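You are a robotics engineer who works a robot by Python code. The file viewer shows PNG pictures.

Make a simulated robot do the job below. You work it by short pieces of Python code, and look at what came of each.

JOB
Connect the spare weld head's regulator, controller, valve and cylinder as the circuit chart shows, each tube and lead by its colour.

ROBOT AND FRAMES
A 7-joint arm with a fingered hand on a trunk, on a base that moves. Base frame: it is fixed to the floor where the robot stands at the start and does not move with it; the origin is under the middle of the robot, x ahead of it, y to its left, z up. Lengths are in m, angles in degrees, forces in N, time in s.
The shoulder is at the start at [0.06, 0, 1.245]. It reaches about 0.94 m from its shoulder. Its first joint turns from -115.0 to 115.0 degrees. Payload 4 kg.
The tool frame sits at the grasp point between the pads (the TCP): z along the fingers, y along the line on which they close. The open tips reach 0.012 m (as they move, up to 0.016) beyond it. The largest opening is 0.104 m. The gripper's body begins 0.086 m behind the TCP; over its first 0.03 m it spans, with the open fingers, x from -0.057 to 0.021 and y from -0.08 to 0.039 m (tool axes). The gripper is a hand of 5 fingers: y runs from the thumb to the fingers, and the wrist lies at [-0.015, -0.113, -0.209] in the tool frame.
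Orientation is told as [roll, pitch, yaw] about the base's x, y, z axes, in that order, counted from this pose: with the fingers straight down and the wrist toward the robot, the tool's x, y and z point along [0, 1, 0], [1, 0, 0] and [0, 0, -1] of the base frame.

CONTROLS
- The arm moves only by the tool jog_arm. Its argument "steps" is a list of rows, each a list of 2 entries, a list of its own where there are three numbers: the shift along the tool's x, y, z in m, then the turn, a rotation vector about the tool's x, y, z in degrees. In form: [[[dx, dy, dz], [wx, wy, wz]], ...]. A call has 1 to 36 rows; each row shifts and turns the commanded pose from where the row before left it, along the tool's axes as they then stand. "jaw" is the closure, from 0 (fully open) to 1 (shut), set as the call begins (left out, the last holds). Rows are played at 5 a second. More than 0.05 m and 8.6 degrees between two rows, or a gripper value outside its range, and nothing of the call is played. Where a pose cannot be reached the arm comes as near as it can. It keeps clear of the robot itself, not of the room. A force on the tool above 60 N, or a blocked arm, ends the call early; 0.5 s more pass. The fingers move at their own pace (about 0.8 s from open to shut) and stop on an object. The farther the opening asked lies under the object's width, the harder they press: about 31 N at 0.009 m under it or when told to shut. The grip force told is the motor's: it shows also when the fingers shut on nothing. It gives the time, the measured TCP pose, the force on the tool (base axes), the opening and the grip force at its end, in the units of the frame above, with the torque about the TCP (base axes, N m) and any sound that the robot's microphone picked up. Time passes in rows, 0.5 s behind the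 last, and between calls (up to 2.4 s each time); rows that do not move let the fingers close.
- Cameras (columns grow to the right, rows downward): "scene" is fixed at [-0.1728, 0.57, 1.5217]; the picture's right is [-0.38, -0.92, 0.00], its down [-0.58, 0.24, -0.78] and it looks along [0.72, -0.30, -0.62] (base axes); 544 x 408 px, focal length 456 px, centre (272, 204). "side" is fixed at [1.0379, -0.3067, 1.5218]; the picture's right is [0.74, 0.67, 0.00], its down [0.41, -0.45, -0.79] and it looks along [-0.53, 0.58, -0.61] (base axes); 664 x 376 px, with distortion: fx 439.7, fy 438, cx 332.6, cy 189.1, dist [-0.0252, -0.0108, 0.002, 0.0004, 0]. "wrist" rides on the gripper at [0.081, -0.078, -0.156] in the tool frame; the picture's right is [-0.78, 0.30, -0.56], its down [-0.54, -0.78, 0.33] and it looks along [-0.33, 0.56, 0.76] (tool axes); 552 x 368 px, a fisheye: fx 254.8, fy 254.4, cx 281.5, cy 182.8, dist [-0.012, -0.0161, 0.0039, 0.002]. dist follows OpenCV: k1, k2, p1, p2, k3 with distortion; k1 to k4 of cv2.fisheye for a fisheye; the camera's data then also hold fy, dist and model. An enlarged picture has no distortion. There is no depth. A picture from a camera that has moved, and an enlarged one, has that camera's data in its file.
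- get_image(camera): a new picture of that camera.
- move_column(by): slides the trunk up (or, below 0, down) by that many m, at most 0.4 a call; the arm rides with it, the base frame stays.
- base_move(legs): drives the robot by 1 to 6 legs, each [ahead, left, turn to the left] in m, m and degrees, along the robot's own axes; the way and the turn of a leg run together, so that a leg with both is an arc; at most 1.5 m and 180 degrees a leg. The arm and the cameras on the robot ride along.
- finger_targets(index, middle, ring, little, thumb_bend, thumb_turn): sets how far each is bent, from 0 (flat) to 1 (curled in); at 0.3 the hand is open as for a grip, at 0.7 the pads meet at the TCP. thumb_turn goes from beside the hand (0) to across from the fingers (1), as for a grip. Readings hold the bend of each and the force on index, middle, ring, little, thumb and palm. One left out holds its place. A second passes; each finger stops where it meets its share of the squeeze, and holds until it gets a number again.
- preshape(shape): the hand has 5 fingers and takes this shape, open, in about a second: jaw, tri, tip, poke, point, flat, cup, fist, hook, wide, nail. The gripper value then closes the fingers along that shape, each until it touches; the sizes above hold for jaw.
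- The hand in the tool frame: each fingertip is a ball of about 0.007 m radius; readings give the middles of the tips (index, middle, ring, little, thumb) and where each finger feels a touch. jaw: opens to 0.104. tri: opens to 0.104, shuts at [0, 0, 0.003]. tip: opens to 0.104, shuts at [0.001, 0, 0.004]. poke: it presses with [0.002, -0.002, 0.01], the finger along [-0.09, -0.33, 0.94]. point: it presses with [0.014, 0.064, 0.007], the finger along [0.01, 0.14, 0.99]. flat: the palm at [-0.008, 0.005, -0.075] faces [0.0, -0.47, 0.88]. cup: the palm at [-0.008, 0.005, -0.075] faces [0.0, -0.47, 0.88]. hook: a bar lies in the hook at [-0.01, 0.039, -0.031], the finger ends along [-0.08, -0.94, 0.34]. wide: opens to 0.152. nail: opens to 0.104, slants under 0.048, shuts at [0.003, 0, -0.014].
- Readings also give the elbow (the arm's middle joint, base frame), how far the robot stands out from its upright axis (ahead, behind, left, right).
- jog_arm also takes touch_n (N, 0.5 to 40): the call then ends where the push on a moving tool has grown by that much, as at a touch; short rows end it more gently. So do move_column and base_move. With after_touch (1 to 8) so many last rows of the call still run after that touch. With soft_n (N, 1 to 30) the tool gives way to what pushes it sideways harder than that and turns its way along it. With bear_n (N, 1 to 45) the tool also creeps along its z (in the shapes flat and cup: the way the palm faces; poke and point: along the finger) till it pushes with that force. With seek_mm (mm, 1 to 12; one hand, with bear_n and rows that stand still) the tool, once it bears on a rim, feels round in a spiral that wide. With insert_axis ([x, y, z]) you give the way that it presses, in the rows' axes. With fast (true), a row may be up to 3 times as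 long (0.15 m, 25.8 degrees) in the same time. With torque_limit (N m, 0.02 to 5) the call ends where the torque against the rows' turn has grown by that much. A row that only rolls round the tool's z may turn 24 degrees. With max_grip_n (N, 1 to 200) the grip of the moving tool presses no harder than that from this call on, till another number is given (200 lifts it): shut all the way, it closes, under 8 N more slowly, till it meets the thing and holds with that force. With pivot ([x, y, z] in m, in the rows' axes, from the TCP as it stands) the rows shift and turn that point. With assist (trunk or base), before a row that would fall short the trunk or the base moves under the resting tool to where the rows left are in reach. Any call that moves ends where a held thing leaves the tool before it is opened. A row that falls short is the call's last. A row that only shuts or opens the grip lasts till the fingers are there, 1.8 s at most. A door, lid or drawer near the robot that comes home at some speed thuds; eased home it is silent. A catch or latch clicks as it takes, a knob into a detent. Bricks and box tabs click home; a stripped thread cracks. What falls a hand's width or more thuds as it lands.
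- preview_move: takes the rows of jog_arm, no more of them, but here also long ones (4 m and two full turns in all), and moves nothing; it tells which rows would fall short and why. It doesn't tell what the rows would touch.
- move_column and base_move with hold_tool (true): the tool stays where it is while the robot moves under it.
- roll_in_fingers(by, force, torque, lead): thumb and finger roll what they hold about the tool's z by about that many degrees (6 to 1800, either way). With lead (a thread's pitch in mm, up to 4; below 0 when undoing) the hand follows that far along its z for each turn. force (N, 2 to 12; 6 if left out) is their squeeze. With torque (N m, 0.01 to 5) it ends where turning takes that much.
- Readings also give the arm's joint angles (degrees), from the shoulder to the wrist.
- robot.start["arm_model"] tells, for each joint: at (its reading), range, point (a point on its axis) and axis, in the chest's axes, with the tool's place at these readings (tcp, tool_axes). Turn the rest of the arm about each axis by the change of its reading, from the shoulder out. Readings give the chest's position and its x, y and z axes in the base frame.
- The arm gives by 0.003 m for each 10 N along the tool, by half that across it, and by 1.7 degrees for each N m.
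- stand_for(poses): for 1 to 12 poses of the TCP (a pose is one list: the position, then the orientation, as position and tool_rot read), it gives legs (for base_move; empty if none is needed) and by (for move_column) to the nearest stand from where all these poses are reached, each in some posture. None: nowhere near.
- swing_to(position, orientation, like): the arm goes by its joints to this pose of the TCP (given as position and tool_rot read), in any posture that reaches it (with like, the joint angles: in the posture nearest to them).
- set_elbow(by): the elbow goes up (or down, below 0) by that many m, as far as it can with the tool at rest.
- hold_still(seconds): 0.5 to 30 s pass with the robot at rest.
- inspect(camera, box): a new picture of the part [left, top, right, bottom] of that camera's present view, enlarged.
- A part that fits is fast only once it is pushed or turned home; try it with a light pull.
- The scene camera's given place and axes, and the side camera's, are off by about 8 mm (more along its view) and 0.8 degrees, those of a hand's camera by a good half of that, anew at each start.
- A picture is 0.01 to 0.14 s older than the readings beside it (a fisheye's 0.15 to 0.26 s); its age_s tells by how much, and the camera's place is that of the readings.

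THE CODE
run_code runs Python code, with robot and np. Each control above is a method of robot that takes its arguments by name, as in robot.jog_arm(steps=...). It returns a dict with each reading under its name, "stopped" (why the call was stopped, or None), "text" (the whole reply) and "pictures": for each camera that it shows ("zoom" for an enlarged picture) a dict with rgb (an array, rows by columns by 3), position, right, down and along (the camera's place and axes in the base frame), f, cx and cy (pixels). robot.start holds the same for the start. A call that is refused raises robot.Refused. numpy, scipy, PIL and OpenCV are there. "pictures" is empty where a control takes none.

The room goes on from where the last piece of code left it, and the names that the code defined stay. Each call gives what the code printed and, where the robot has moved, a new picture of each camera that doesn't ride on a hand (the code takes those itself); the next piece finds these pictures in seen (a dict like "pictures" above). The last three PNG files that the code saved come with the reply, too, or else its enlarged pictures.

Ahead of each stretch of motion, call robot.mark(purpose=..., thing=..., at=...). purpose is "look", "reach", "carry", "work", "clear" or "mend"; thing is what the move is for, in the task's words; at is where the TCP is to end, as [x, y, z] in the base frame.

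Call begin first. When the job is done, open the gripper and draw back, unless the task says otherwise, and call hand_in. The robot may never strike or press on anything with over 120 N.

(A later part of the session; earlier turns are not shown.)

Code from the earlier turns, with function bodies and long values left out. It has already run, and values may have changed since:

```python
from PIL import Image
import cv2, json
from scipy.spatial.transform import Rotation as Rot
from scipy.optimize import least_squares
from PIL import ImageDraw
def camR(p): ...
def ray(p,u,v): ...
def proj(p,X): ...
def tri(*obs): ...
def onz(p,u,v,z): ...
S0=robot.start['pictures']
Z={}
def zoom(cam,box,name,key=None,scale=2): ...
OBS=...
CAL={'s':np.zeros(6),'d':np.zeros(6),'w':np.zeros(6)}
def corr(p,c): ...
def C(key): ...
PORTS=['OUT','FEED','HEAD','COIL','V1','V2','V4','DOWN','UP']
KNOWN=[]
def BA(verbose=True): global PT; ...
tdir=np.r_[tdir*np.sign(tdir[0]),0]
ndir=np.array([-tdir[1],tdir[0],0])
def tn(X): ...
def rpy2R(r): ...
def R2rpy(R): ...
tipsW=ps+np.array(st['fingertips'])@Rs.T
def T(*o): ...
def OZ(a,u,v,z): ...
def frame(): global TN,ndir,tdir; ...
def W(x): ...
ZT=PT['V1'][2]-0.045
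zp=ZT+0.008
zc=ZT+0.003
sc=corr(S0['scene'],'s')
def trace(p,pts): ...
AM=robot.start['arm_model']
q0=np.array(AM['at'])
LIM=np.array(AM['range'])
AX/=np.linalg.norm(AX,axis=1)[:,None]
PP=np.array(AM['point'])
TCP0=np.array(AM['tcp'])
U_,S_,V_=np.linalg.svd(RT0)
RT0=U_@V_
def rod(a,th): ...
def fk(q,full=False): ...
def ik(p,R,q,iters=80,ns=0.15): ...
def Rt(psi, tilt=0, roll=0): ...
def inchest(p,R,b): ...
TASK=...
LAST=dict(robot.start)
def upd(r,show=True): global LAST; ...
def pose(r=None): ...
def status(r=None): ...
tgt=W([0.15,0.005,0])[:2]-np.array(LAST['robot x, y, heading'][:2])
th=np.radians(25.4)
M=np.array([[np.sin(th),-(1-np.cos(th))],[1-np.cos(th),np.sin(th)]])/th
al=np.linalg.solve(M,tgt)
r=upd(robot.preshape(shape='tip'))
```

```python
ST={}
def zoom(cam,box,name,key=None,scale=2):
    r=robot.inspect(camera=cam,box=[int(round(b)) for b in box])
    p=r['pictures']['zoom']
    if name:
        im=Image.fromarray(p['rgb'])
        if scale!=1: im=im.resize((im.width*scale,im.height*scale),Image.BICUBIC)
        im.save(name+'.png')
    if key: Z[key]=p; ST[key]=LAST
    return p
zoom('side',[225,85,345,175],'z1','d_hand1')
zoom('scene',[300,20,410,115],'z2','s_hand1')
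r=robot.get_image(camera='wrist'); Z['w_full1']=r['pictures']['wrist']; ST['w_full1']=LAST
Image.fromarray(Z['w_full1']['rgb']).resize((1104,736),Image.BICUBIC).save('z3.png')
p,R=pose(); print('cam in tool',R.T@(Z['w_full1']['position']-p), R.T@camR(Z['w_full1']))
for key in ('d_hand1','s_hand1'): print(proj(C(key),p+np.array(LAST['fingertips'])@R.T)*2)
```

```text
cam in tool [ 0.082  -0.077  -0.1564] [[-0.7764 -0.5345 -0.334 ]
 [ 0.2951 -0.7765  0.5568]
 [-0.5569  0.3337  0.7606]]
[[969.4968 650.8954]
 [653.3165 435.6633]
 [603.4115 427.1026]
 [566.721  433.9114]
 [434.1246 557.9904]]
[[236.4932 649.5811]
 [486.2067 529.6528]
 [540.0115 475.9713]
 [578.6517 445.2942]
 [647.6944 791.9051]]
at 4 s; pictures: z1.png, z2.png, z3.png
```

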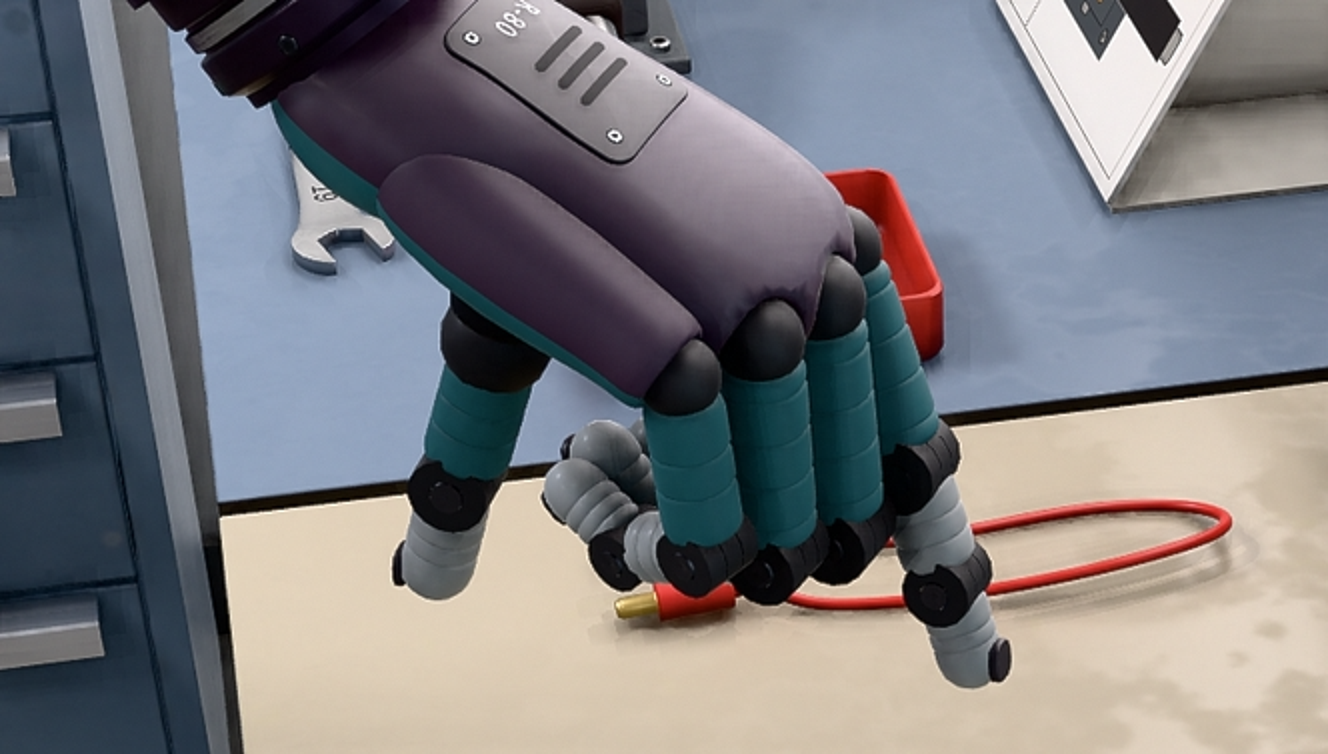

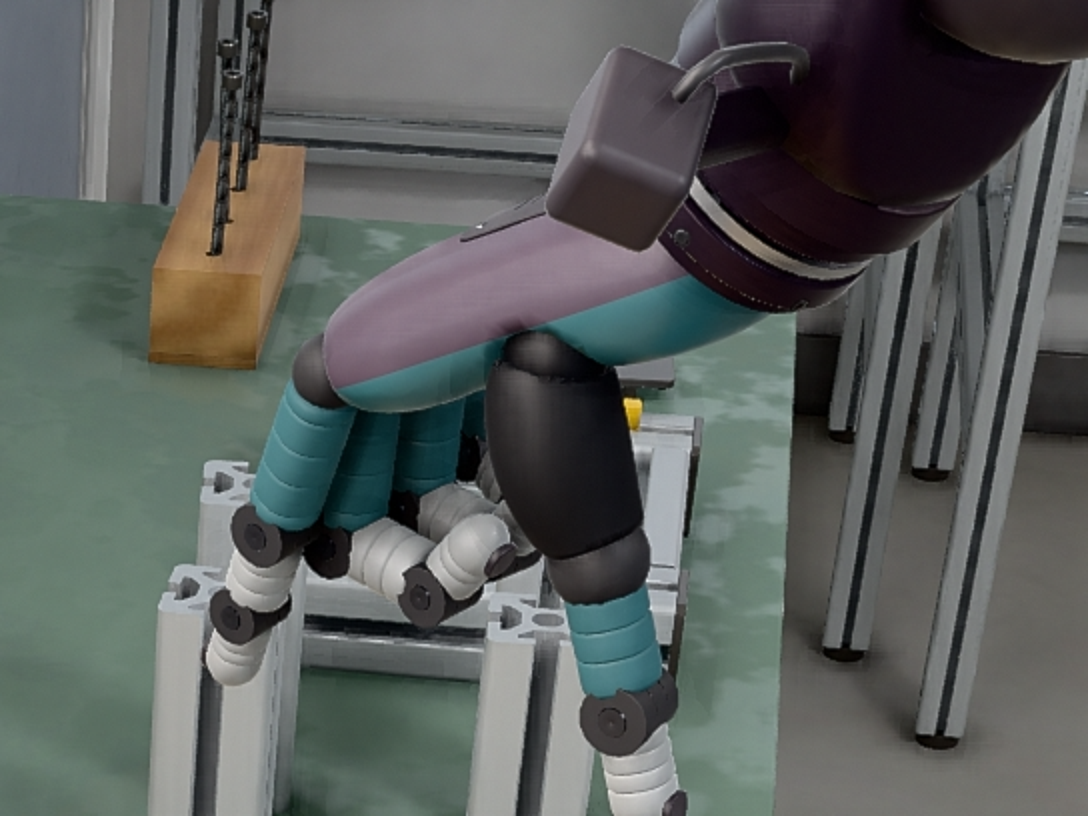

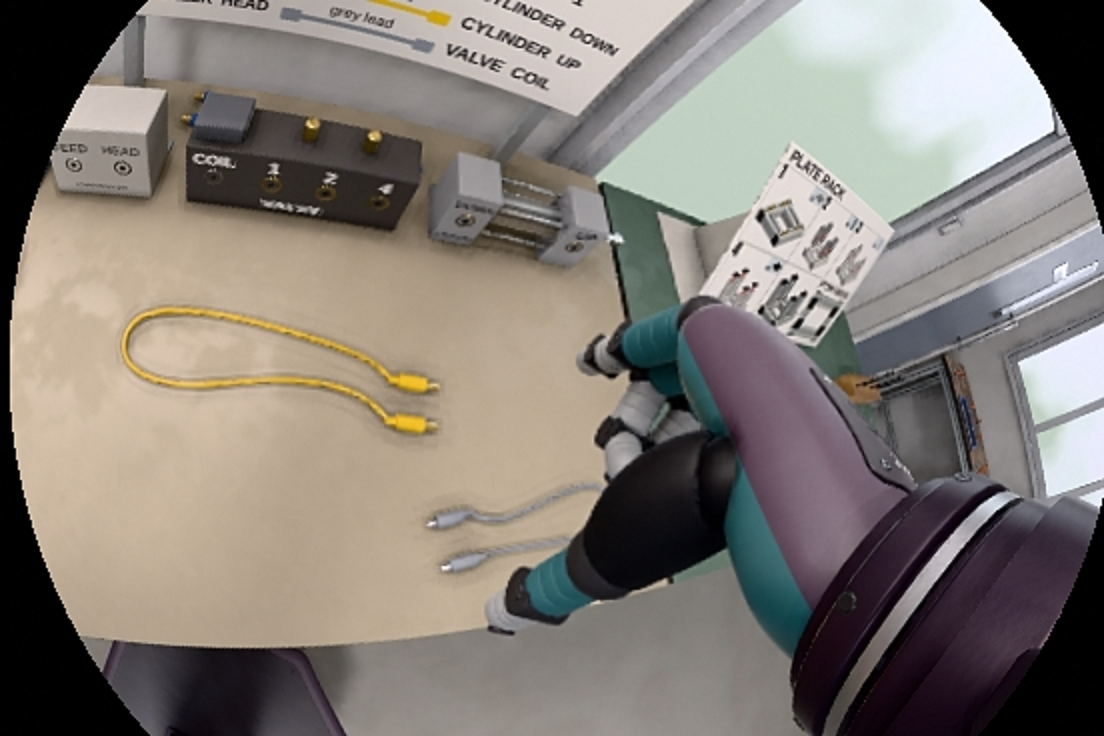

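```python
zoom('wrist',[90,40,215,125],'z1','w1_valve')
zoom('wrist',[205,70,315,140],'z2','w1_cyl')
zoom('wrist',[170,175,270,295],'z3','w1_yg')
for k in ('w1_valve','w1_cyl','w1_yg'):
    print(k,Z[k]['f'],Z[k]['position'],{n:(proj(C(k),PT[n])*2).round(0).tolist() for n in PT if 0<proj(C(k),PT[n]).min() and proj(C(k),PT[n]).max()<552})
```

```text
w1_valve 637.6 [0.4602 0.1482 1.2706] {'COIL': [312.0, 632.0], 'V1': [571.0, 701.0], 'V2': [772.0, 755.0], 'V4': [945.0, 802.0], 'br1': [693.0, 505.0], 'br2': [913.0, 584.0], 'bAt': [115.0, 264.0]}
w1_cyl 1156.6 [0.4602 0.1482 1.2706] {'DOWN': [312.0, 638.0], 'UP': [827.0, 776.0]}
w1_yg 1010.8 [0.4602 0.1482 1.2706] {'yAt': [606.0, 162.0], 'yBt': [598.0, 325.0], 'gAt': [538.0, 747.0], 'gBt': [584.0, 949.0]}
at 4 s; pictures: z1.png, z2.png, z3.png
```

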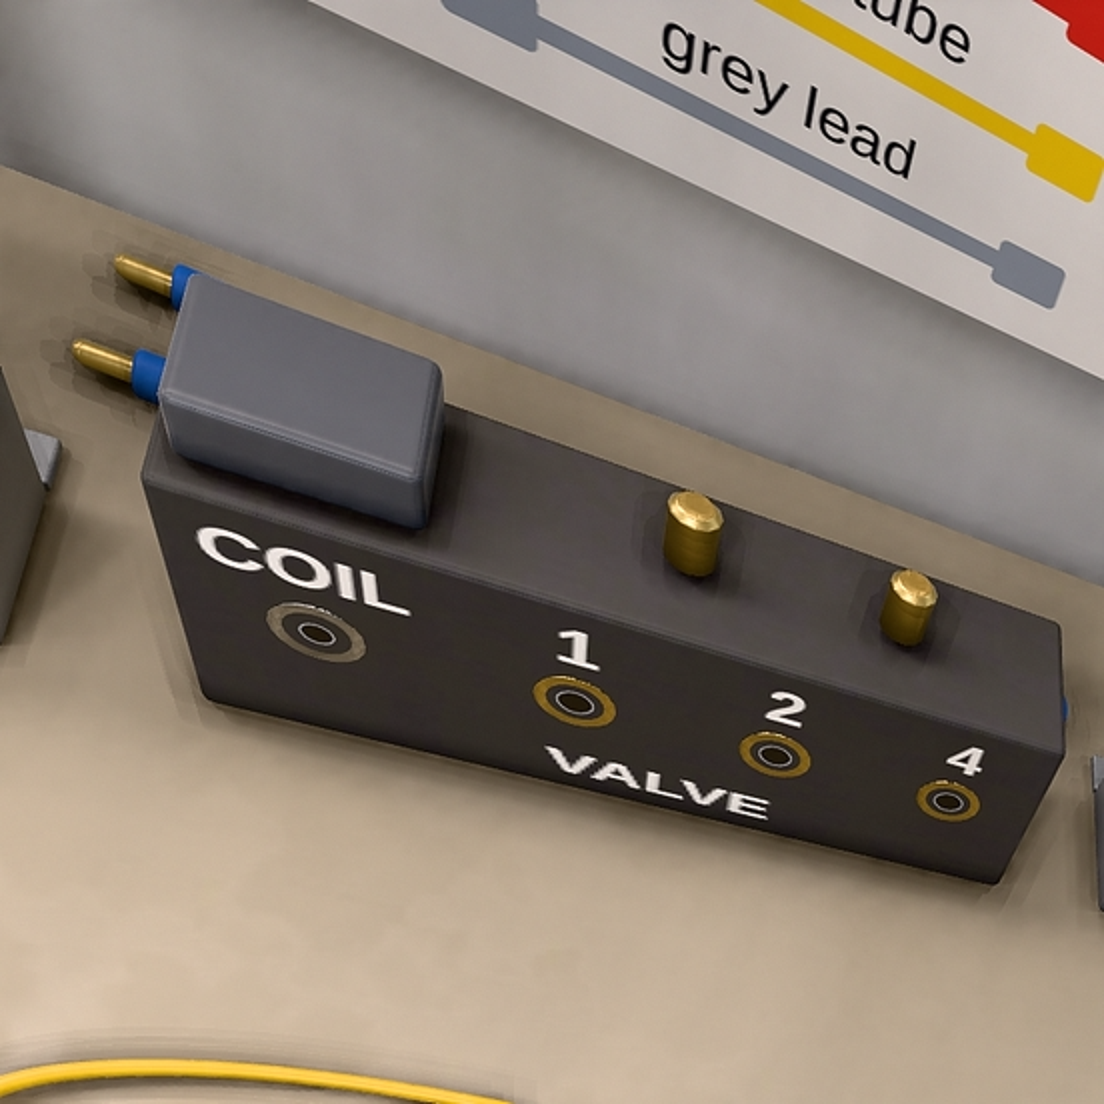

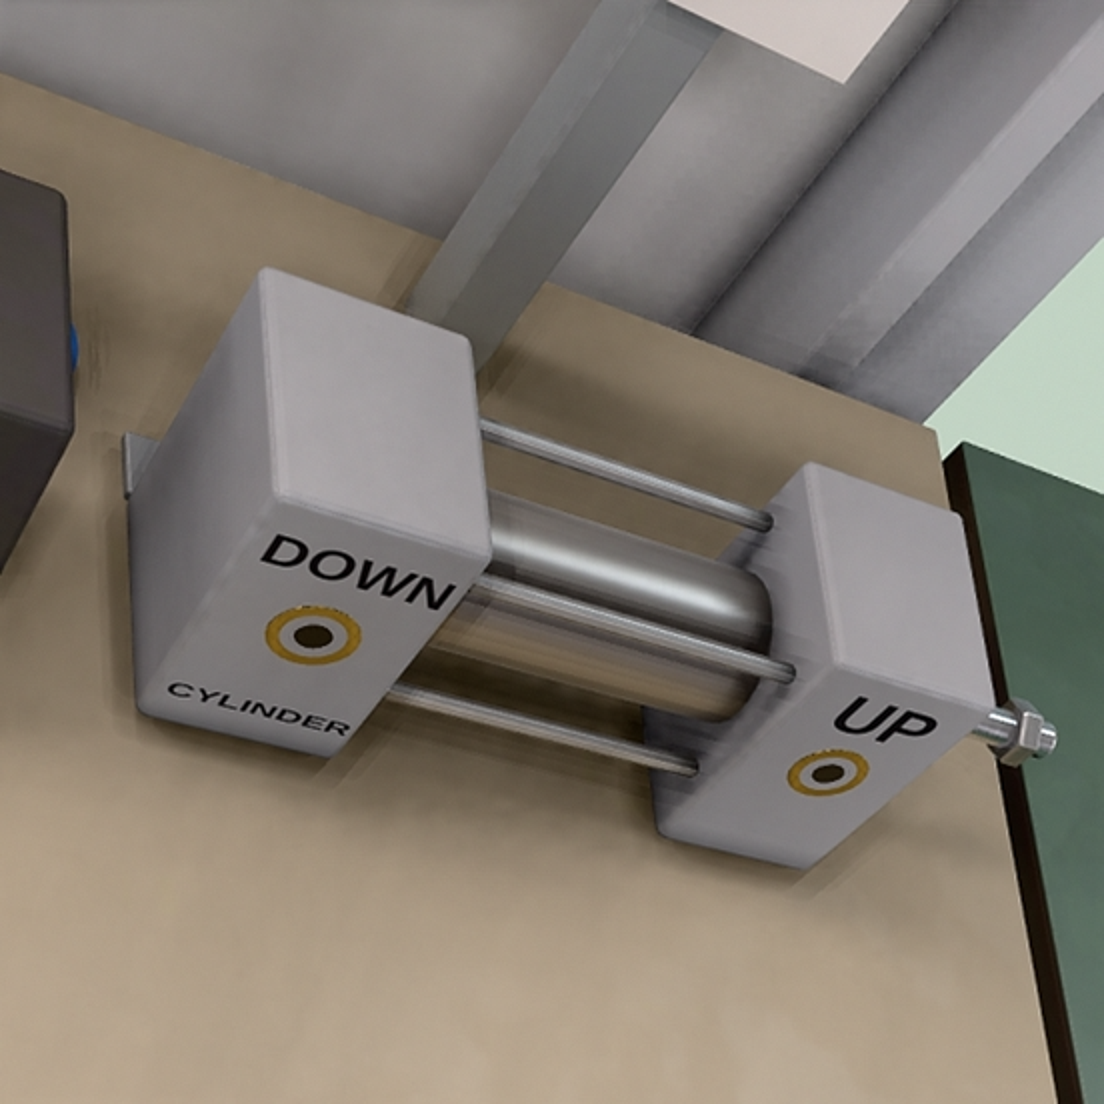

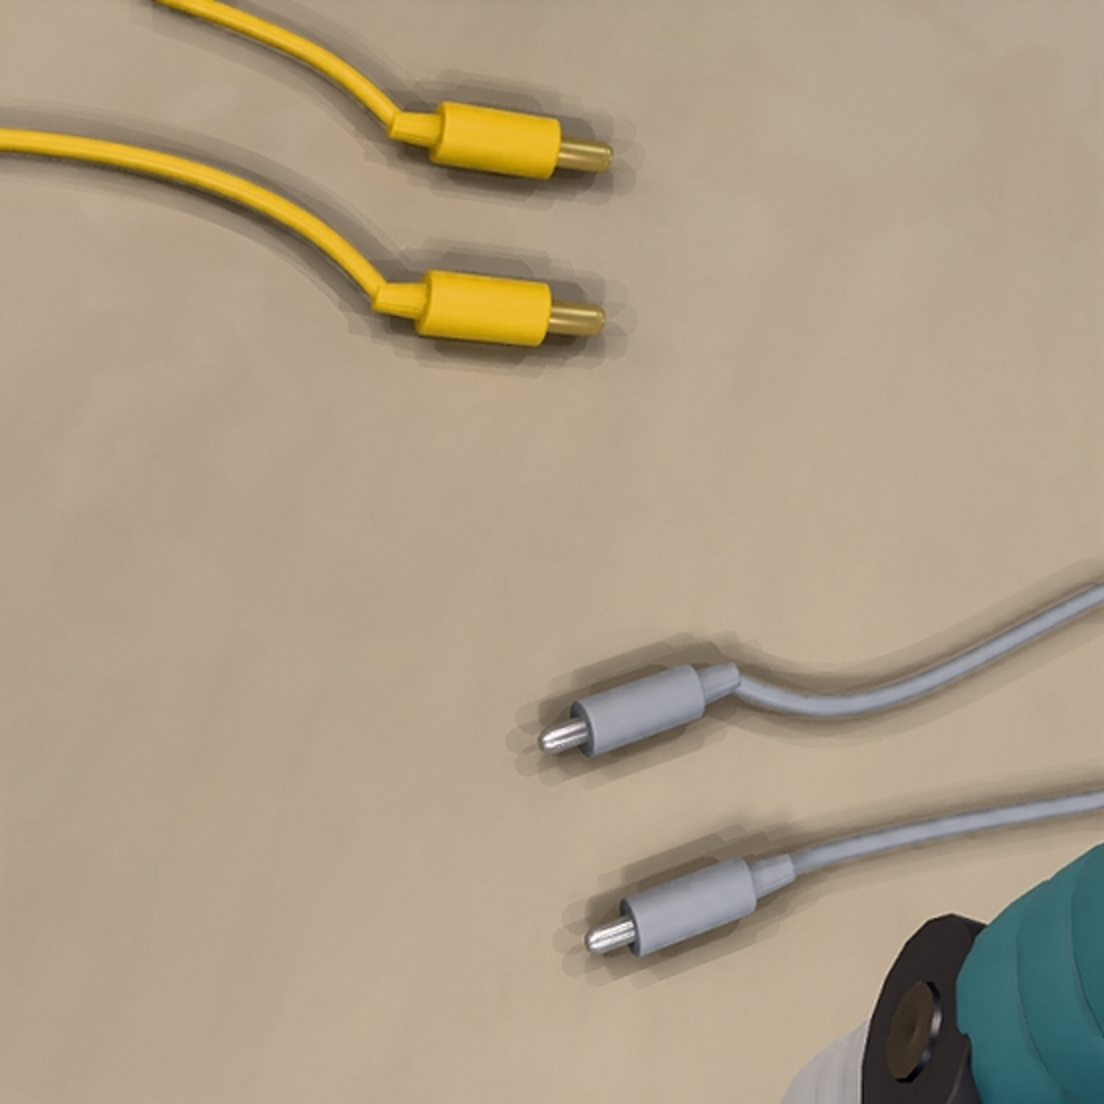

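```python
for n,a,u,v in [('COIL','w1_valve',317,632),('V1','w1_valve',574,701),('V2','w1_valve',775,754),('V4','w1_valve',948,801),('br1','w1_valve',696,509),('br2','w1_valve',914,586),('bAt','w1_valve',117,264),
 ('DOWN','w1_cyl',313,635),('UP','w1_cyl',828,773),('yAt','w1_yg',611,157),('yBt','w1_yg',603,319),('gAt','w1_yg',541,744),('gBt','w1_yg',587,941)]:
    OBS[n].append((a,u,v))
p,R=pose(); tw=p+np.array(LAST['fingertips'])@R.T
KNOWN+= [('d_hand1',969,654,tw[0],0.001),('d_hand1',438,564,tw[4],0.001),('s_hand1',234,657,tw[0],0.001),('s_hand1',483,541,tw[1],0.0015)]
PN={}
def grp(a): return a.split('_')[0]
def C(key):
    c=corr(Z[key],key[0])
    if grp(key) in PN: c=corr(c,PN[grp(key)])
    return c
def BA(verbose=True):
    global PT
    names=list(OBS); X0=np.array([PT[k] if k in PT else tri(*[(C(a),u/2,v/2) for a,u,v in OBS[k]])[0] for k in names])
    gs=sorted({grp(a) for k in names for a,u,v in OBS[k] if a[0]=='w'}); ng=len(gs)
    def res(x):
        cal={'s':x[:6],'d':x[6:12],'w':x[12:18]}; pn={g:x[18+6*i:24+6*i] for i,g in enumerate(gs)}; X=x[18+6*ng:].reshape(-1,3); r=[]
        cams={}
        def cam(a,noise=True):
            if (a,noise) not in cams:
                c=corr(Z[a],cal[a[0]])
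                if noise and grp(a) in pn: c=corr(c,pn[grp(a)])
                cams[a,noise]=c
            return cams[a,noise]
        for i,k in enumerate(names):
            for a,u,v in OBS[k]:
                r+=list((proj(cam(a),X[i])-np.array([u,v])/2)/(0.5 if k in PORTS else 1.5))
        for a,u,v,Xk,s in KNOWN:
            o,d=ray(cam(a,False),u/2,v/2); w=Xk-o; r+=list((w-d*(w@d))/s)
        for c,s in (('s',1),('d',1),('w',.55)):
            r+=list(cal[c][:3]/(np.array([.005,.005,.008])*s))+list(cal[c][3:]/(np.radians(.55)*s))
        for g in gs: r+=list(pn[g][:3]/0.0005)+list(pn[g][3:]/np.radians(0.12))
        zs=np.array([X[names.index(k),2] for k in PORTS]); r+=list((zs-zs.mean())/0.0001)
        return np.array(r)
    s=least_squares(res,np.r_[CAL['s'],CAL['d'],CAL['w'],np.concatenate([PN.get(g,np.zeros(6)) for g in gs]),X0.ravel()],x_scale=0.01)
    x=s.x; CAL['s'],CAL['d'],CAL['w']=x[:6],x[6:12],x[12:18]
    for i,g in enumerate(gs): PN[g]=x[18+6*i:24+6*i]
    PT={k:x[18+6*ng:].reshape(-1,3)[i] for i,k in enumerate(names)}
    cov=np.linalg.inv(s.jac.T@s.jac); sd_=np.sqrt(np.diag(cov)); i=18+6*ng+3*names.index('V2')
    frame()
    print('cost',round(s.cost,1),len(s.fun),'sd V2 mm',sd_[i:i+3]*1000)
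    for c in CAL: print(c,(CAL[c][:3]*1000).round(1),np.degrees(CAL[c][3:]).round(2))
    for g in gs: print(g,(PN[g][:3]*1000).round(1),np.degrees(PN[g][3:]).round(2))
    if verbose:
        for k in names: print(k,tn(PT[k]),[tuple(np.round(proj(C(a),PT[k])*2-[u,v],0).tolist()) for a,u,v in OBS[k]])
BA()
from scipy.ndimage import map_coordinates, gaussian_filter
DIM={'tube':dict(rp=0.0042,lp=0.014,rb=0.008,lb=0.026),'lead':dict(rp=0.003,lp=0.012,rb=0.007,lb=0.026)}
def contour(cam,F,a,D):
    # F: centre of the body's front face; a: unit axis toward the pin. returns 3D points and outward 3D steps on the outline
    o=np.array(cam['position']); w=o-F; wp=w-a*(w@a); dist=np.linalg.norm(wp); e1=wp/dist; e2=np.cross(a,e1)
    P=[];N=[];L=[]
    def sides(r,s0,s1,n,lab):
        c=r/dist; s=np.sqrt(1-c*c)
        for sg in (1,-1):
            nn=c*e1+sg*s*e2
            for u in np.linspace(s0,s1,n): P.append(F+a*u+r*nn);N.append(nn);L.append(lab)
    sides(D['rb'],-D['lb']+0.003,-0.001,14,'b')
    sides(D['rp'],0.0015,D['lp']-0.003,8,'p')
    for th in np.linspace(-1.2,1.2,13):
        nn=np.cos(th)*e1+np.sin(th)*e2; P.append(F+D['rb']*nn);N.append(a);L.append('f')
    return np.array(P),np.array(N),L
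def labimg(p): return gaussian_filter(cv2.cvtColor(p['rgb'],cv2.COLOR_RGB2LAB).astype(float)*[0.5,1,1],(0.7,0.7,0))
def edges(cam,lab,P,N,rng):
    uv=proj(cam,P); n=proj(cam,P+N*1e-4)-uv; n/=np.linalg.norm(n,axis=1)[:,None]
    s=np.arange(-rng,rng+.01,0.25); Q=uv[:,None]+n[:,None]*s[None,:,None]
    prof=np.stack([map_coordinates(lab[...,c],[Q[...,1]-.5,Q[...,0]-.5],order=1,mode='nearest') for c in range(3)],-1)
    g=np.linalg.norm(prof[:,4:]-prof[:,:-4],axis=2); ss=s[2:-2]; g2=g*np.exp(-(ss/rng)**2*0.7)
    i=g2.argmax(1); return uv+n*ss[i][:,None],n,g[np.arange(len(i)),i]
def fitplug(keys,F,a,D,prior=None,cams=None,dims=False,rngs=(7,5,3,2),use=None):
    F=np.array(F,float);a=np.array(a,float);a/=np.linalg.norm(a); D=dict(D)
    cams=cams or [C(k) for k in keys]; labs=[labimg(Z[k]) for k in keys]
    for rng in rngs:
        E=[]
        for c,l,k in zip(cams,labs,keys):
            P,N,L=contour(c,F,a,D); e,n,g=edges(c,l,P,N,rng); w=np.clip(g/8,0,1)
            if use: w=w*use(k,c,P,L)
            E.append((e,n,w))
        b1=np.cross(a,[0,0,1.]) if abs(a[2])<0.9 else np.cross(a,[1,0,0.]); b1/=np.linalg.norm(b1); b2=np.cross(a,b1)
        def un(x):
            aa=a+b1*x[3]+b2*x[4]; DD=dict(D)
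            if dims: DD['rb']+=x[5];DD['rp']+=x[6]
            return F+x[:3],aa/np.linalg.norm(aa),DD
        def res(x):
            FF,aa,DD=un(x); r=[]
            for c,(e,n,w) in zip(cams,E):
                r+=list(((proj(c,contour(c,FF,aa,DD)[0])-e)*n).sum(1)*w/0.7)
            if prior: r+=list(prior(FF,aa))
            return np.array(r)
        s=least_squares(res,np.zeros(7 if dims else 5),loss='cauchy',x_scale=[1e-3]*3+[.02]*2+([1e-4]*2 if dims else []))
        F,a,D=un(s.x)
    return F,a,D,np.median(np.abs(s.fun))
def drawplug(keys,F,a,D,name,cams=None,size=520,half=0.035):
    ims=[]
    for i,k in enumerate(keys):
        c=cams[i] if cams else C(k); cu,cv_=proj(c,F-a*0.006); h=np.linalg.norm(proj(c,F-a*0.006+c['right']*half)-[cu,cv_]); sc_=size/(2*h)
        im=Image.fromarray(Z[k]['rgb']).transform((size,size),Image.AFFINE,(1/sc_,0,cu-h,0,1/sc_,cv_-h),Image.BICUBIC); d=ImageDraw.Draw(im)
        P=np.r_[contour(c,F,a,D)[0],[F+a*D['lp']],[F-a*D['lb']]]
        for u,v in (proj(c,P)-[cu-h,cv_-h])*sc_: d.ellipse([u-1.5,v-1.5,u+1.5,v+1.5],fill=(255,0,255))
        d.text((4,4),k,fill='black'); ims.append(np.array(im))
    Image.fromarray(np.hstack(ims)).save(name+'.png')
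def head(a): l=TN.T@a; return round(float(np.degrees(np.arctan2(l[1],l[0]))),1),round(float(np.degrees(np.arcsin(l[2]))),1)
PL={}
for nm,tip,psi,kind,out in (('yA','yAt',8,'tube','z1'),('yB','yBt',8,'tube','z2'),('gA','gAt',195,'lead','z3')):
    a=W([np.cos(np.radians(psi)),np.sin(np.radians(psi)),0]); keys=['w1_yg','w_yg','d_yg','s_yg']
    F,a,D,m=fitplug(keys,PT[tip]-a*DIM[kind]['lp'],a,DIM[kind],dims=True,rngs=(7,7,5,3,2)); PL[nm]=(F,a)
    print(nm,tn(F),head(a),D,m); drawplug(keys,F,a,D,out,size=400)
```

```text
t heading -34.57883920861086
cost 19.6 208 sd V2 mm [1.4046 1.4144 1.5108]
s [ 2.2 -7.4  6.8] [0.29 0.15 0.28]
d [-1.7  4.  -1.6] [0.55 0.34 0.38]
w [-0.6 -3.1 -6.6] [ 0.45 -0.04 -0.21]
w [-0.1 -0.1  0.1] [ 0.06  0.01 -0.02]
w1 [ 0.1  0.  -0.2] [ 0.01 -0.02 -0.01]
COIL [0.2178 0.7    0.885 ] [(0.0, 0.0), (0.0, -1.0), (-0.0, -1.0), (0.0, -0.0), (0.0, 1.0), (-0.0, 0.0)]
V1 [0.2774 0.6999 0.885 ] [(-0.0, 0.0), (-0.0, -0.0), (-0.0, -0.0), (0.0, -0.0)]
V2 [0.3323 0.7    0.885 ] [(1.0, -0.0), (-0.0, 0.0), (-0.0, -0.0), (-0.0, 0.0)]
V4 [0.3872 0.6999 0.885 ] [(0.0, -1.0), (-0.0, 0.0), (1.0, -0.0), (-0.0, 0.0), (-1.0, -0.0)]
DOWN [0.4821 0.6999 0.885 ] [(0.0, 0.0), (0.0, -0.0), (-0.0, 1.0), (0.0, 0.0)]
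UP [0.6219 0.7    0.885 ] [(-1.0, -0.0), (-0.0, 0.0), (-0.0, -0.0), (0.0, -0.0)]
HEAD [0.1174 0.7    0.885 ] [(0.0, -0.0), (0.0, -0.0)]
FEED [0.0578 0.7    0.885 ] [(1.0, -0.0), (0.0, 0.0)]
OUT [-0.0373  0.6999  0.885 ] [(-0.0, 1.0), (-0.0, -0.0)]
br1 [0.3025 0.7296 0.9465] [(1.0, -0.0), (-1.0, 2.0), (1.0, 1.0), (0.0, -3.0)]
br2 [0.3622 0.7294 0.9465] [(-1.0, -0.0), (-1.0, 1.0), (-0.0, 0.0), (1.0, -2.0)]
bAt [0.15   0.8491 0.8466] [(-0.0, -1.0), (-1.0, 0.0), (-0.0, 1.0), (1.0, -0.0)]
yAt [0.4624 0.5291 0.8475] [(1.0, -2.0), (1.0, 1.0), (-2.0, 1.0), (-1.0, 1.0)]
yBt [0.4586 0.4905 0.8473] [(1.0, -2.0), (1.0, 1.0), (-2.0, -1.0), (-1.0, 2.0)]
gAt [0.4419 0.4015 0.8459] [(1.0, 2.0), (-1.0, -1.0), (1.0, -0.0), (1.0, -2.0)]
gBt [0.4503 0.3618 0.8452] [(-1.0, 2.0), (0.0, -1.0), (1.0, -1.0), (1.0, 1.0)]
rAt [-0.0091  0.4286  0.8464] [(-0.0, -0.0), (-0.0, 0.0)]
rBt [-0.0476  0.428   0.8471] [(-0.0, -0.0), (-0.0, 0.0)]
yA [0.4482 0.53   0.8448] (-2.8, -0.5) {'rp': np.float64(0.002734075008809362), 'lp': 0.014, 'rb': np.float64(0.008844303556640044), 'lb': 0.026} 0.5226266288811863
yB [0.4442 0.4911 0.8448] (-2.6, -2.3) {'rp': np.float64(0.002742832300266316), 'lp': 0.014, 'rb': np.float64(0.008803887410964073), 'lb': 0.026} 0.4206495322364664
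gA [0.4506 0.4033 0.846 ] (-167.5, -1.5) {'rp': np.float64(0.0013999623618978804), 'lp': 0.012, 'rb': np.float64(0.00591338055081144), 'lb': 0.026} 0.2983839073929144
at 4 s; pictures: z1.png, z2.png, z3.png
```

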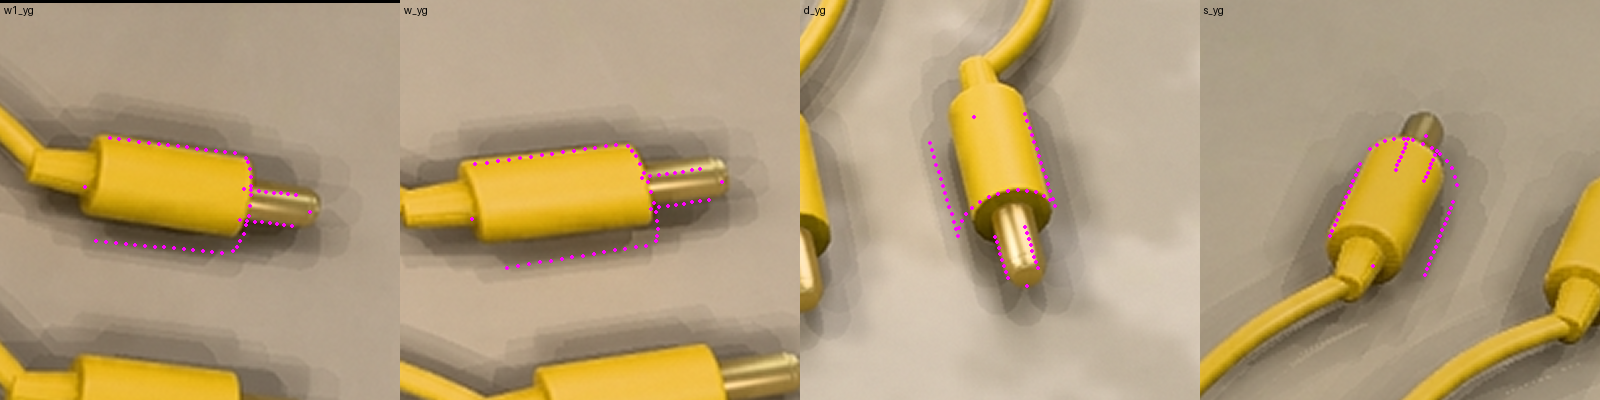

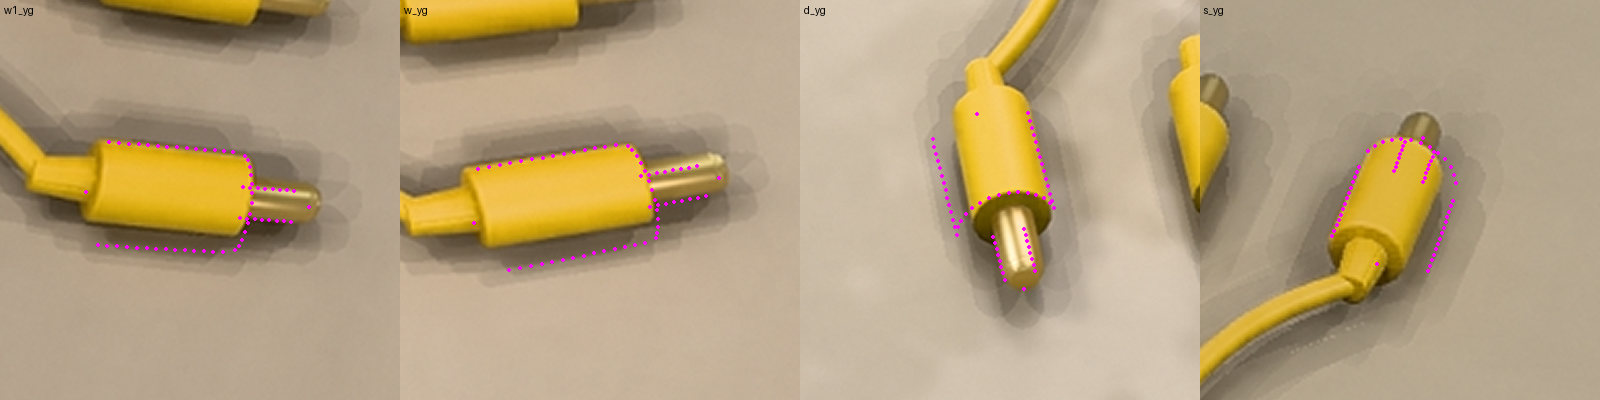

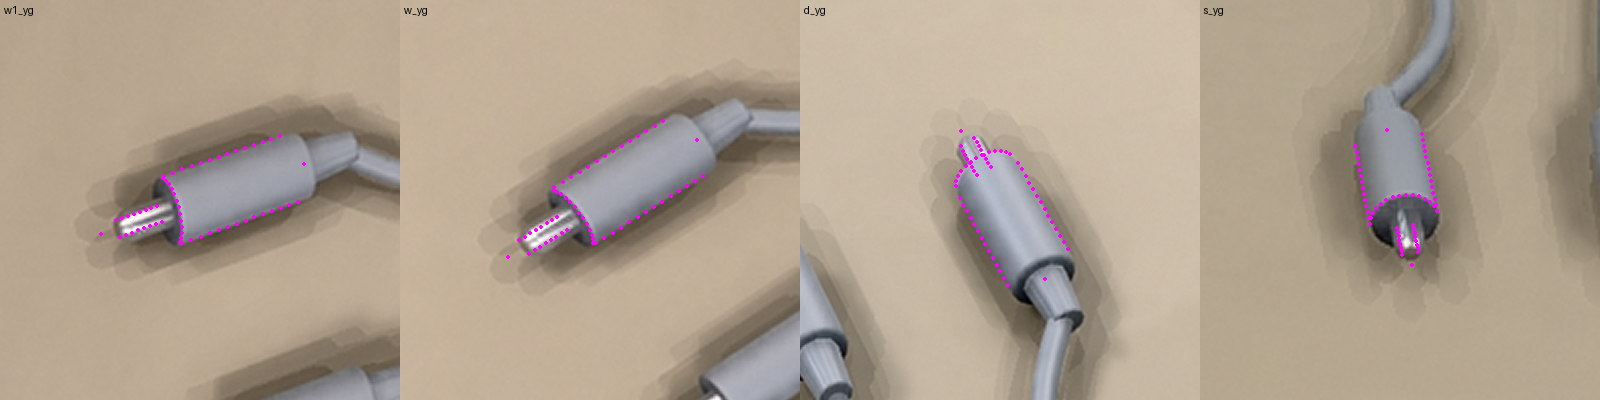

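```python
DIM={'tube':dict(rp=0.0035,lp=0.014,rb=0.007,lb=0.026),'lead':dict(rp=0.0025,lp=0.009,rb=0.006,lb=0.025)}
def labimg(p): return gaussian_filter(cv2.cvtColor(p['rgb'],cv2.COLOR_RGB2LAB).astype(float)*[0.15,1,1],(0.6,0.6,0))
for nm,tip,psi,kind,out in (('yA','yAt',-3,'tube','z1'),('yB','yBt',-3,'tube','z2'),('gA','gAt',192,'lead','z3')):
    a=W([np.cos(np.radians(psi)),np.sin(np.radians(psi)),0]); keys=['w1_yg','w_yg','d_yg','s_yg']
    F,a,D,m=fitplug(keys,PT[tip]-a*DIM[kind]['lp'],a,DIM[kind],dims=True,rngs=(4,4,3,2)); PL[nm]=(F,a)
    print(nm,tn(F),head(a),D,m); drawplug(keys,F,a,D,out,size=400)
# hand landmarks in the tool frame
p,R=pose()
print('bends',LAST['bend'])
for nm,o in {'idxDIP':(('d_hand1',945,587),('s_hand1',248,610)),'idxPIP':(('d_hand1',920,465),('s_hand1',275,535)),'idxMCP':(('d_hand1',850,238),('s_hand1',325,372)),'thIP':(('d_hand1',455,487),('s_hand1',628,711)),'thMCP':(('d_hand1',490,345),('s_hand1',600,560)),'midPIP':(('d_hand1',856,547),('s_hand1',345,547))}.items():
    X,e=tri(*[(C(a),u/2,v/2) for a,u,v in o]); print(nm,R.T@(X-p),e)
```

```text
yA [0.4484 0.5306 0.847 ] (-5.6, -0.3) {'rp': np.float64(0.003576760140232084), 'lp': 0.014, 'rb': np.float64(0.0069119925971604865), 'lb': 0.026} 0.29586642295120635
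yB [0.4447 0.4919 0.8469] (-5.4, -0.6) {'rp': np.float64(0.003586185732312508), 'lp': 0.014, 'rb': np.float64(0.006935999252129256), 'lb': 0.026} 0.3274136254983163
gA [0.4507 0.403  0.846 ] (-166.5, -1.7) {'rp': np.float64(0.0023336679460327597), 'lp': 0.009, 'rb': np.float64(0.00591782877263322), 'lb': 0.025} 0.19599960107672562
bends [0.31, 0.9, 0.93, 0.92, 0.33, 0.97]
idxDIP [ 0.0022  0.0528 -0.0107] [0.0005, 0.0005]
idxPIP [ 0.0072  0.0448 -0.0341] [0.0011, 0.0011]
idxMCP [ 0.0132  0.0298 -0.0787] [0.001, 0.001]
thIP [-0.     -0.0519 -0.0169] [0.0005, 0.0005]
thMCP [ 0.0021 -0.0415 -0.0504] [0.0007, 0.0007]
midPIP [-0.0131  0.0384 -0.0262] [0.0009, 0.0009]
at 4 s; pictures: z1.png, z2.png, z3.png
```

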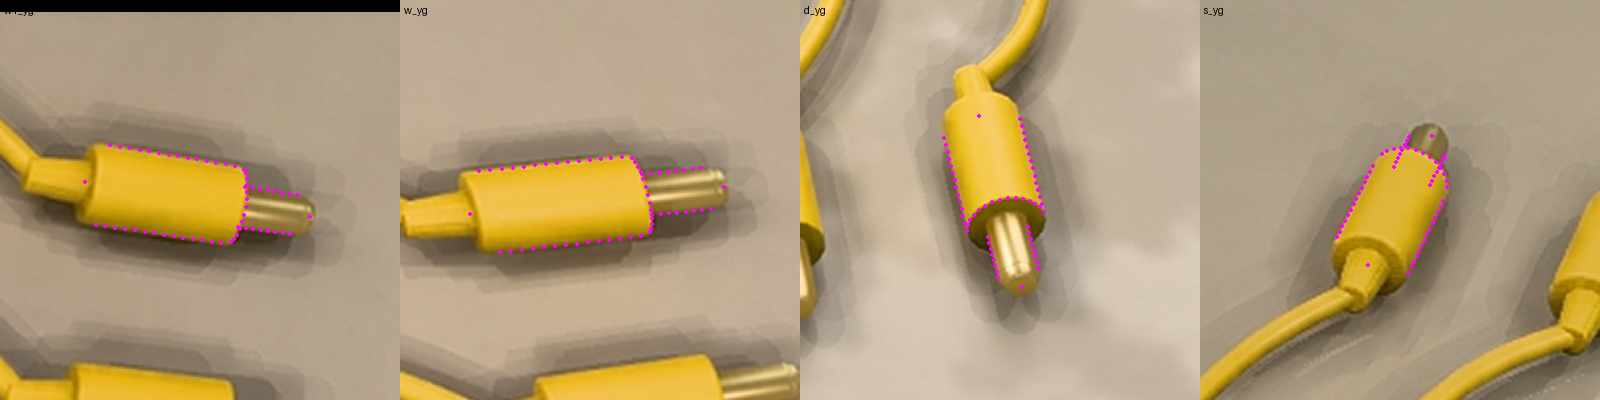

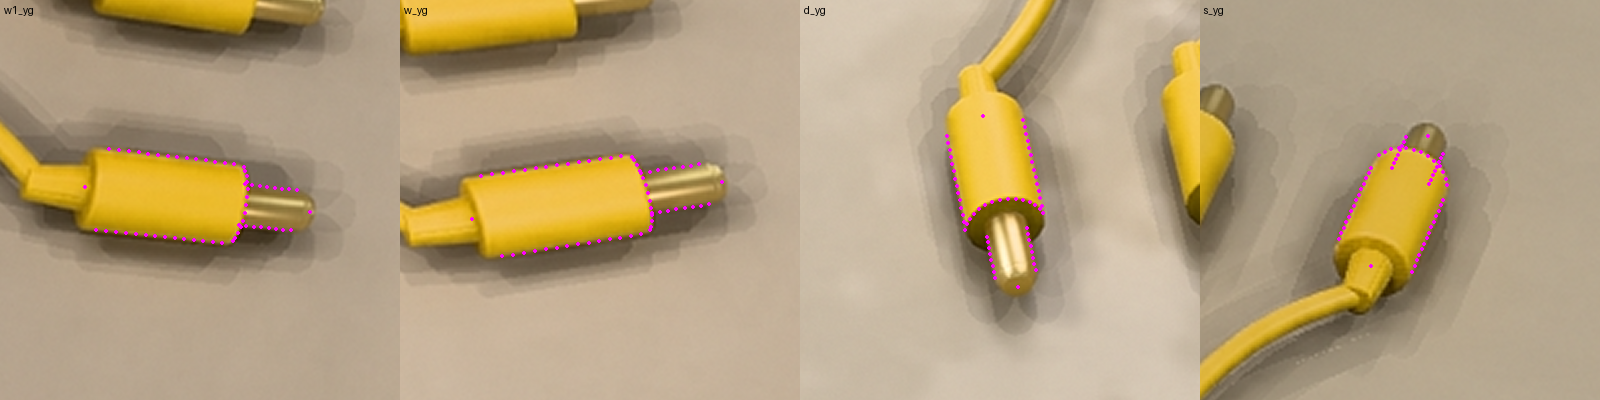

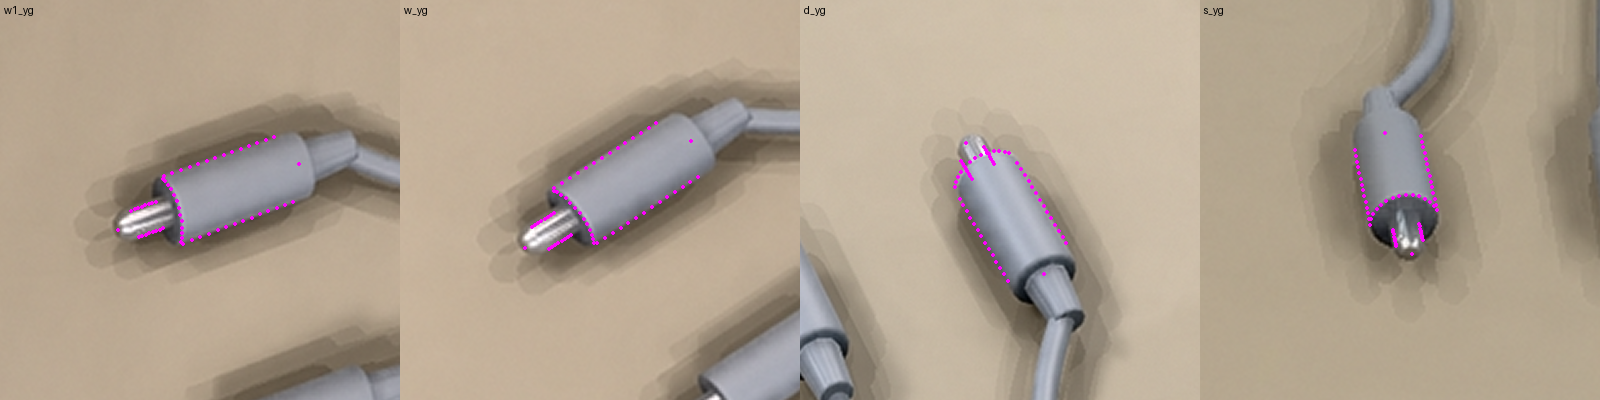

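```python
DIM={'tube':dict(rp=0.0035,lp=0.014,rb=0.00695,lb=0.026),'lead':dict(rp=0.0025,lp=0.010,rb=0.00595,lb=0.026)}
from scipy.interpolate import PchipInterpolator, CubicSpline
def params(r=None,near=None):
    p,R=pose(r); Rl=TN.T@R
    A=np.array([[1,0,0],[0,-1,0],[0,0,-1.]])   # Rt(0)
    e=Rot.from_matrix(A.T@Rl).as_euler('ZXY',degrees=True)
    psi=-e[0]; near=PSI if near is None else near
    psi=near+((psi-near+180)%360-180)
    return np.r_[tn(p),psi,e[2],e[1]]
PSI=150.
def PR(w): return W(w[:3]),TN@Rt(w[3],w[4],w[5])
def path(wps,vmax=0.035,wmax=7.5,nmin=2,ease=True,start=None):
    Wp=np.array([params() if start is None else start]+[list(w) for w in wps],float)
    def d(a): 
        df=np.diff(a,axis=0); return np.maximum(np.linalg.norm(df[:,:3],axis=1)/vmax,np.linalg.norm(df[:,3:],axis=1)/wmax)
    s=np.r_[0,np.cumsum(np.sqrt(d(Wp))+1e-6)]
    f=PchipInterpolator(s,Wp); D=f(np.linspace(0,s[-1],600)); L=np.r_[0,np.cumsum(d(D)+1e-9)]
    n=max(nmin,int(np.ceil(L[-1]))+(2 if ease else 0))
    v=np.ones(n)
    if ease and n>=4: v[0]=v[-1]=0.3; v[1]=v[-2]=0.7
    c=np.cumsum(v)/v.sum()*L[-1]
    return np.array([np.interp(c,L,D[:,i]) for i in range(6)]).T
def rows(ws,start=None):
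    p,R=pose() if start is None else PR(start); out=[]
    for w in ws:
        p2,R2=PR(w); out.append([(R.T@(p2-p)).round(5).tolist(),np.degrees(Rot.from_matrix(R.T@R2).as_rotvec()).round(3).tolist()]); p,R=p2,R2
    return out
def go(ws,**kw):
    global PSI
    rs=rows(ws); assert len(rs)<=36,len(rs)
    r=upd(robot.jog_arm(steps=rs,**kw),False); PSI=ws[-1][3] if r['stopped'] is None else PSI
    status(); pr=params(); PSI=pr[3]; print('   params',pr.round(4),'err mm/deg',((pr-ws[-1])*[1e3,1e3,1e3,1,1,1]).round(1))
    extra=[l for l in r['text'].split('\n') if not any(l.startswith(k) for k in ('time','position','tool_rot','wrist_','finger','shape','bend','joint','elbow','trunk travel','robot x','stands','chest'))]
    if extra: print('   ',extra)
    return r
def pv(ws,start=None):
    r=robot.preview_move(steps=rows(ws,start)); print(len(ws),'rows:',r['text']); return r
print(params())
F,a=PL['yA']; G=tn(F-a*0.018); print(G)
pre=[G[0],G[1],0.895,-5.6,15,0]
ws=path([[0.42,0.50,1.00,60,8,0],pre]); print(ws.round(3)); pv(ws)
```

```text
[  0.4042   0.4082   1.1141 149.9788  -0.1      0.2   ]
[0.4305 0.5324 0.8471]
[[  0.405   0.411   1.112 147.753   0.085   0.193]
 [  0.406   0.417   1.106 142.561   0.519   0.176]
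 [  0.407   0.426   1.097 135.144   1.145   0.153]
 [  0.408   0.435   1.088 127.727   1.779   0.13 ]
 [  0.41    0.444   1.079 120.311   2.421   0.108]
 [  0.411   0.452   1.07  112.896   3.072   0.087]
 [  0.412   0.46    1.061 105.482   3.732   0.067]
 [  0.413   0.468   1.052  98.068   4.401   0.049]
 [  0.415   0.475   1.042  90.656   5.079   0.033]
 [  0.416   0.482   1.032  83.244   5.768   0.02 ]
 [  0.417   0.488   1.022  75.833   6.467   0.01 ]
 [  0.419   0.494   1.012  68.423   7.178   0.003]
 [  0.42    0.499   1.001  61.015   7.9     0.   ]
 [  0.421   0.504   0.991  53.607   8.634   0.   ]
 [  0.422   0.509   0.98   46.201   9.38    0.   ]
 [  0.423   0.513   0.969  38.796  10.139   0.   ]
 [  0.425   0.517   0.957  31.393  10.911   0.   ]
 [  0.426   0.521   0.945  23.991  11.697   0.   ]
 [  0.427   0.525   0.933  16.59   12.498   0.   ]
 [  0.428   0.528   0.921   9.192  13.314   0.   ]
 [  0.429   0.531   0.908   1.795  14.148   0.   ]
 [  0.43    0.532   0.899  -3.382  14.742   0.   ]
 [  0.431   0.532   0.895  -5.6    15.      0.   ]]
23 rows: every row is in reach
fingertips at the last pose, as now bent (base frame): [[0.62, 0.149, 0.893], [0.643, 0.209, 0.934], [0.632, 0.223, 0.939], [0.624, 0.232, 0.94], [0.695, 0.238, 0.894]]
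at 4 s; pictures: scene, side
```

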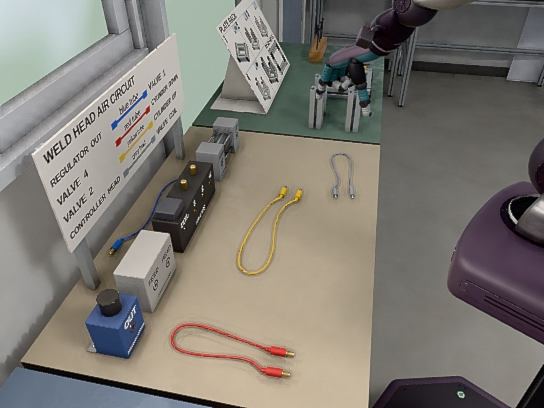

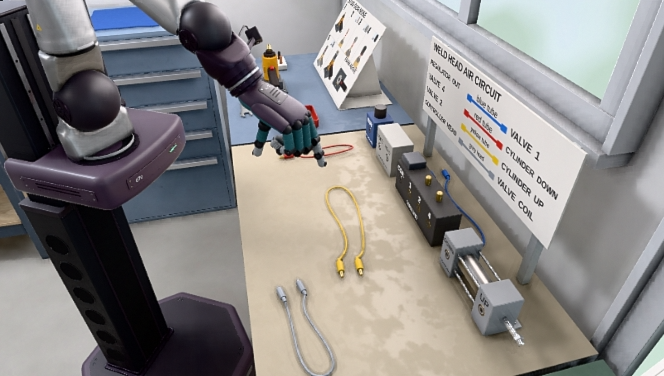

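```python
pv(np.r_[ws,[[G[0],G[1],0.85,-5.6,15,0]]])
robot.mark(purpose='reach',thing='yellow tube, first plug',at=W([G[0],G[1],0.851]).round(3).tolist())
r=go(ws,jaw=0.76)
print(r['fingertips'],r['bend'],r['elbow'])
def zat(cam,X,name,key,half=0.045):
    base=corr(S0[cam],cam[0] if cam!='side' else 'd') if cam!='wrist' else corr(robot.get_image(camera='wrist')['pictures']['wrist'],'w')
    u,v=proj(base,X); h=base['f']*half/np.linalg.norm(X-base['position'])
    Hh,Ww=base['rgb'].shape[:2]
    return zoom(cam,[max(0,u-h),max(0,v-h),min(Ww,u+h),min(Hh,v+h)],name,key)
p,R=pose()
zat('wrist',p+[0,0,-0.02],'z1','w2_pl',0.06)
zat('side',p+[0,0,-0.0],'z2','d2_pl',0.07)
zat('scene',p+[0,0,-0.0],'z3','s2_pl',0.07)
```

```text
24 rows: every row is in reach
fingertips at the last pose, as now bent (base frame): [[0.62, 0.149, 0.848], [0.643, 0.209, 0.889], [0.632, 0.223, 0.894], [0.624, 0.232, 0.895], [0.695, 0.239, 0.849]]
t=10.3 stopped None | tcp(t,n,z) [0.43   0.5315 0.895 ] xhead -5.8 zaxis [ 0.259 -0.028 -0.965] | F(tn) [-0.1  0.4 -0.7] gap 0.0248 grip 0.2 ff [0.0, 0.0, 0.1, 0.1, 0.0, 0.0] | q [-16.7, 69.6, -11.3, 52.4, -10.2, 92.1, 173.1] chest z 1.154 {}
   params [ 0.43    0.5315  0.895  -5.8212 15.1    -0.1   ] err mm/deg [-0.5 -0.9  0.  -0.2  0.1 -0.1]
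[[0.0, 0.019, 0.004], [-0.0088, -0.0041, -0.047], [-0.025, -0.007, -0.0551], [-0.036, -0.0085, -0.0611], [-0.0001, -0.0201, 0.0032]] [0.6, 0.93, 0.95, 0.96, 0.61, 1.0] [0.4222, 0.1644, 1.276]
at 10 s; pictures: scene, side, z1.png, z2.png, z3.png
```

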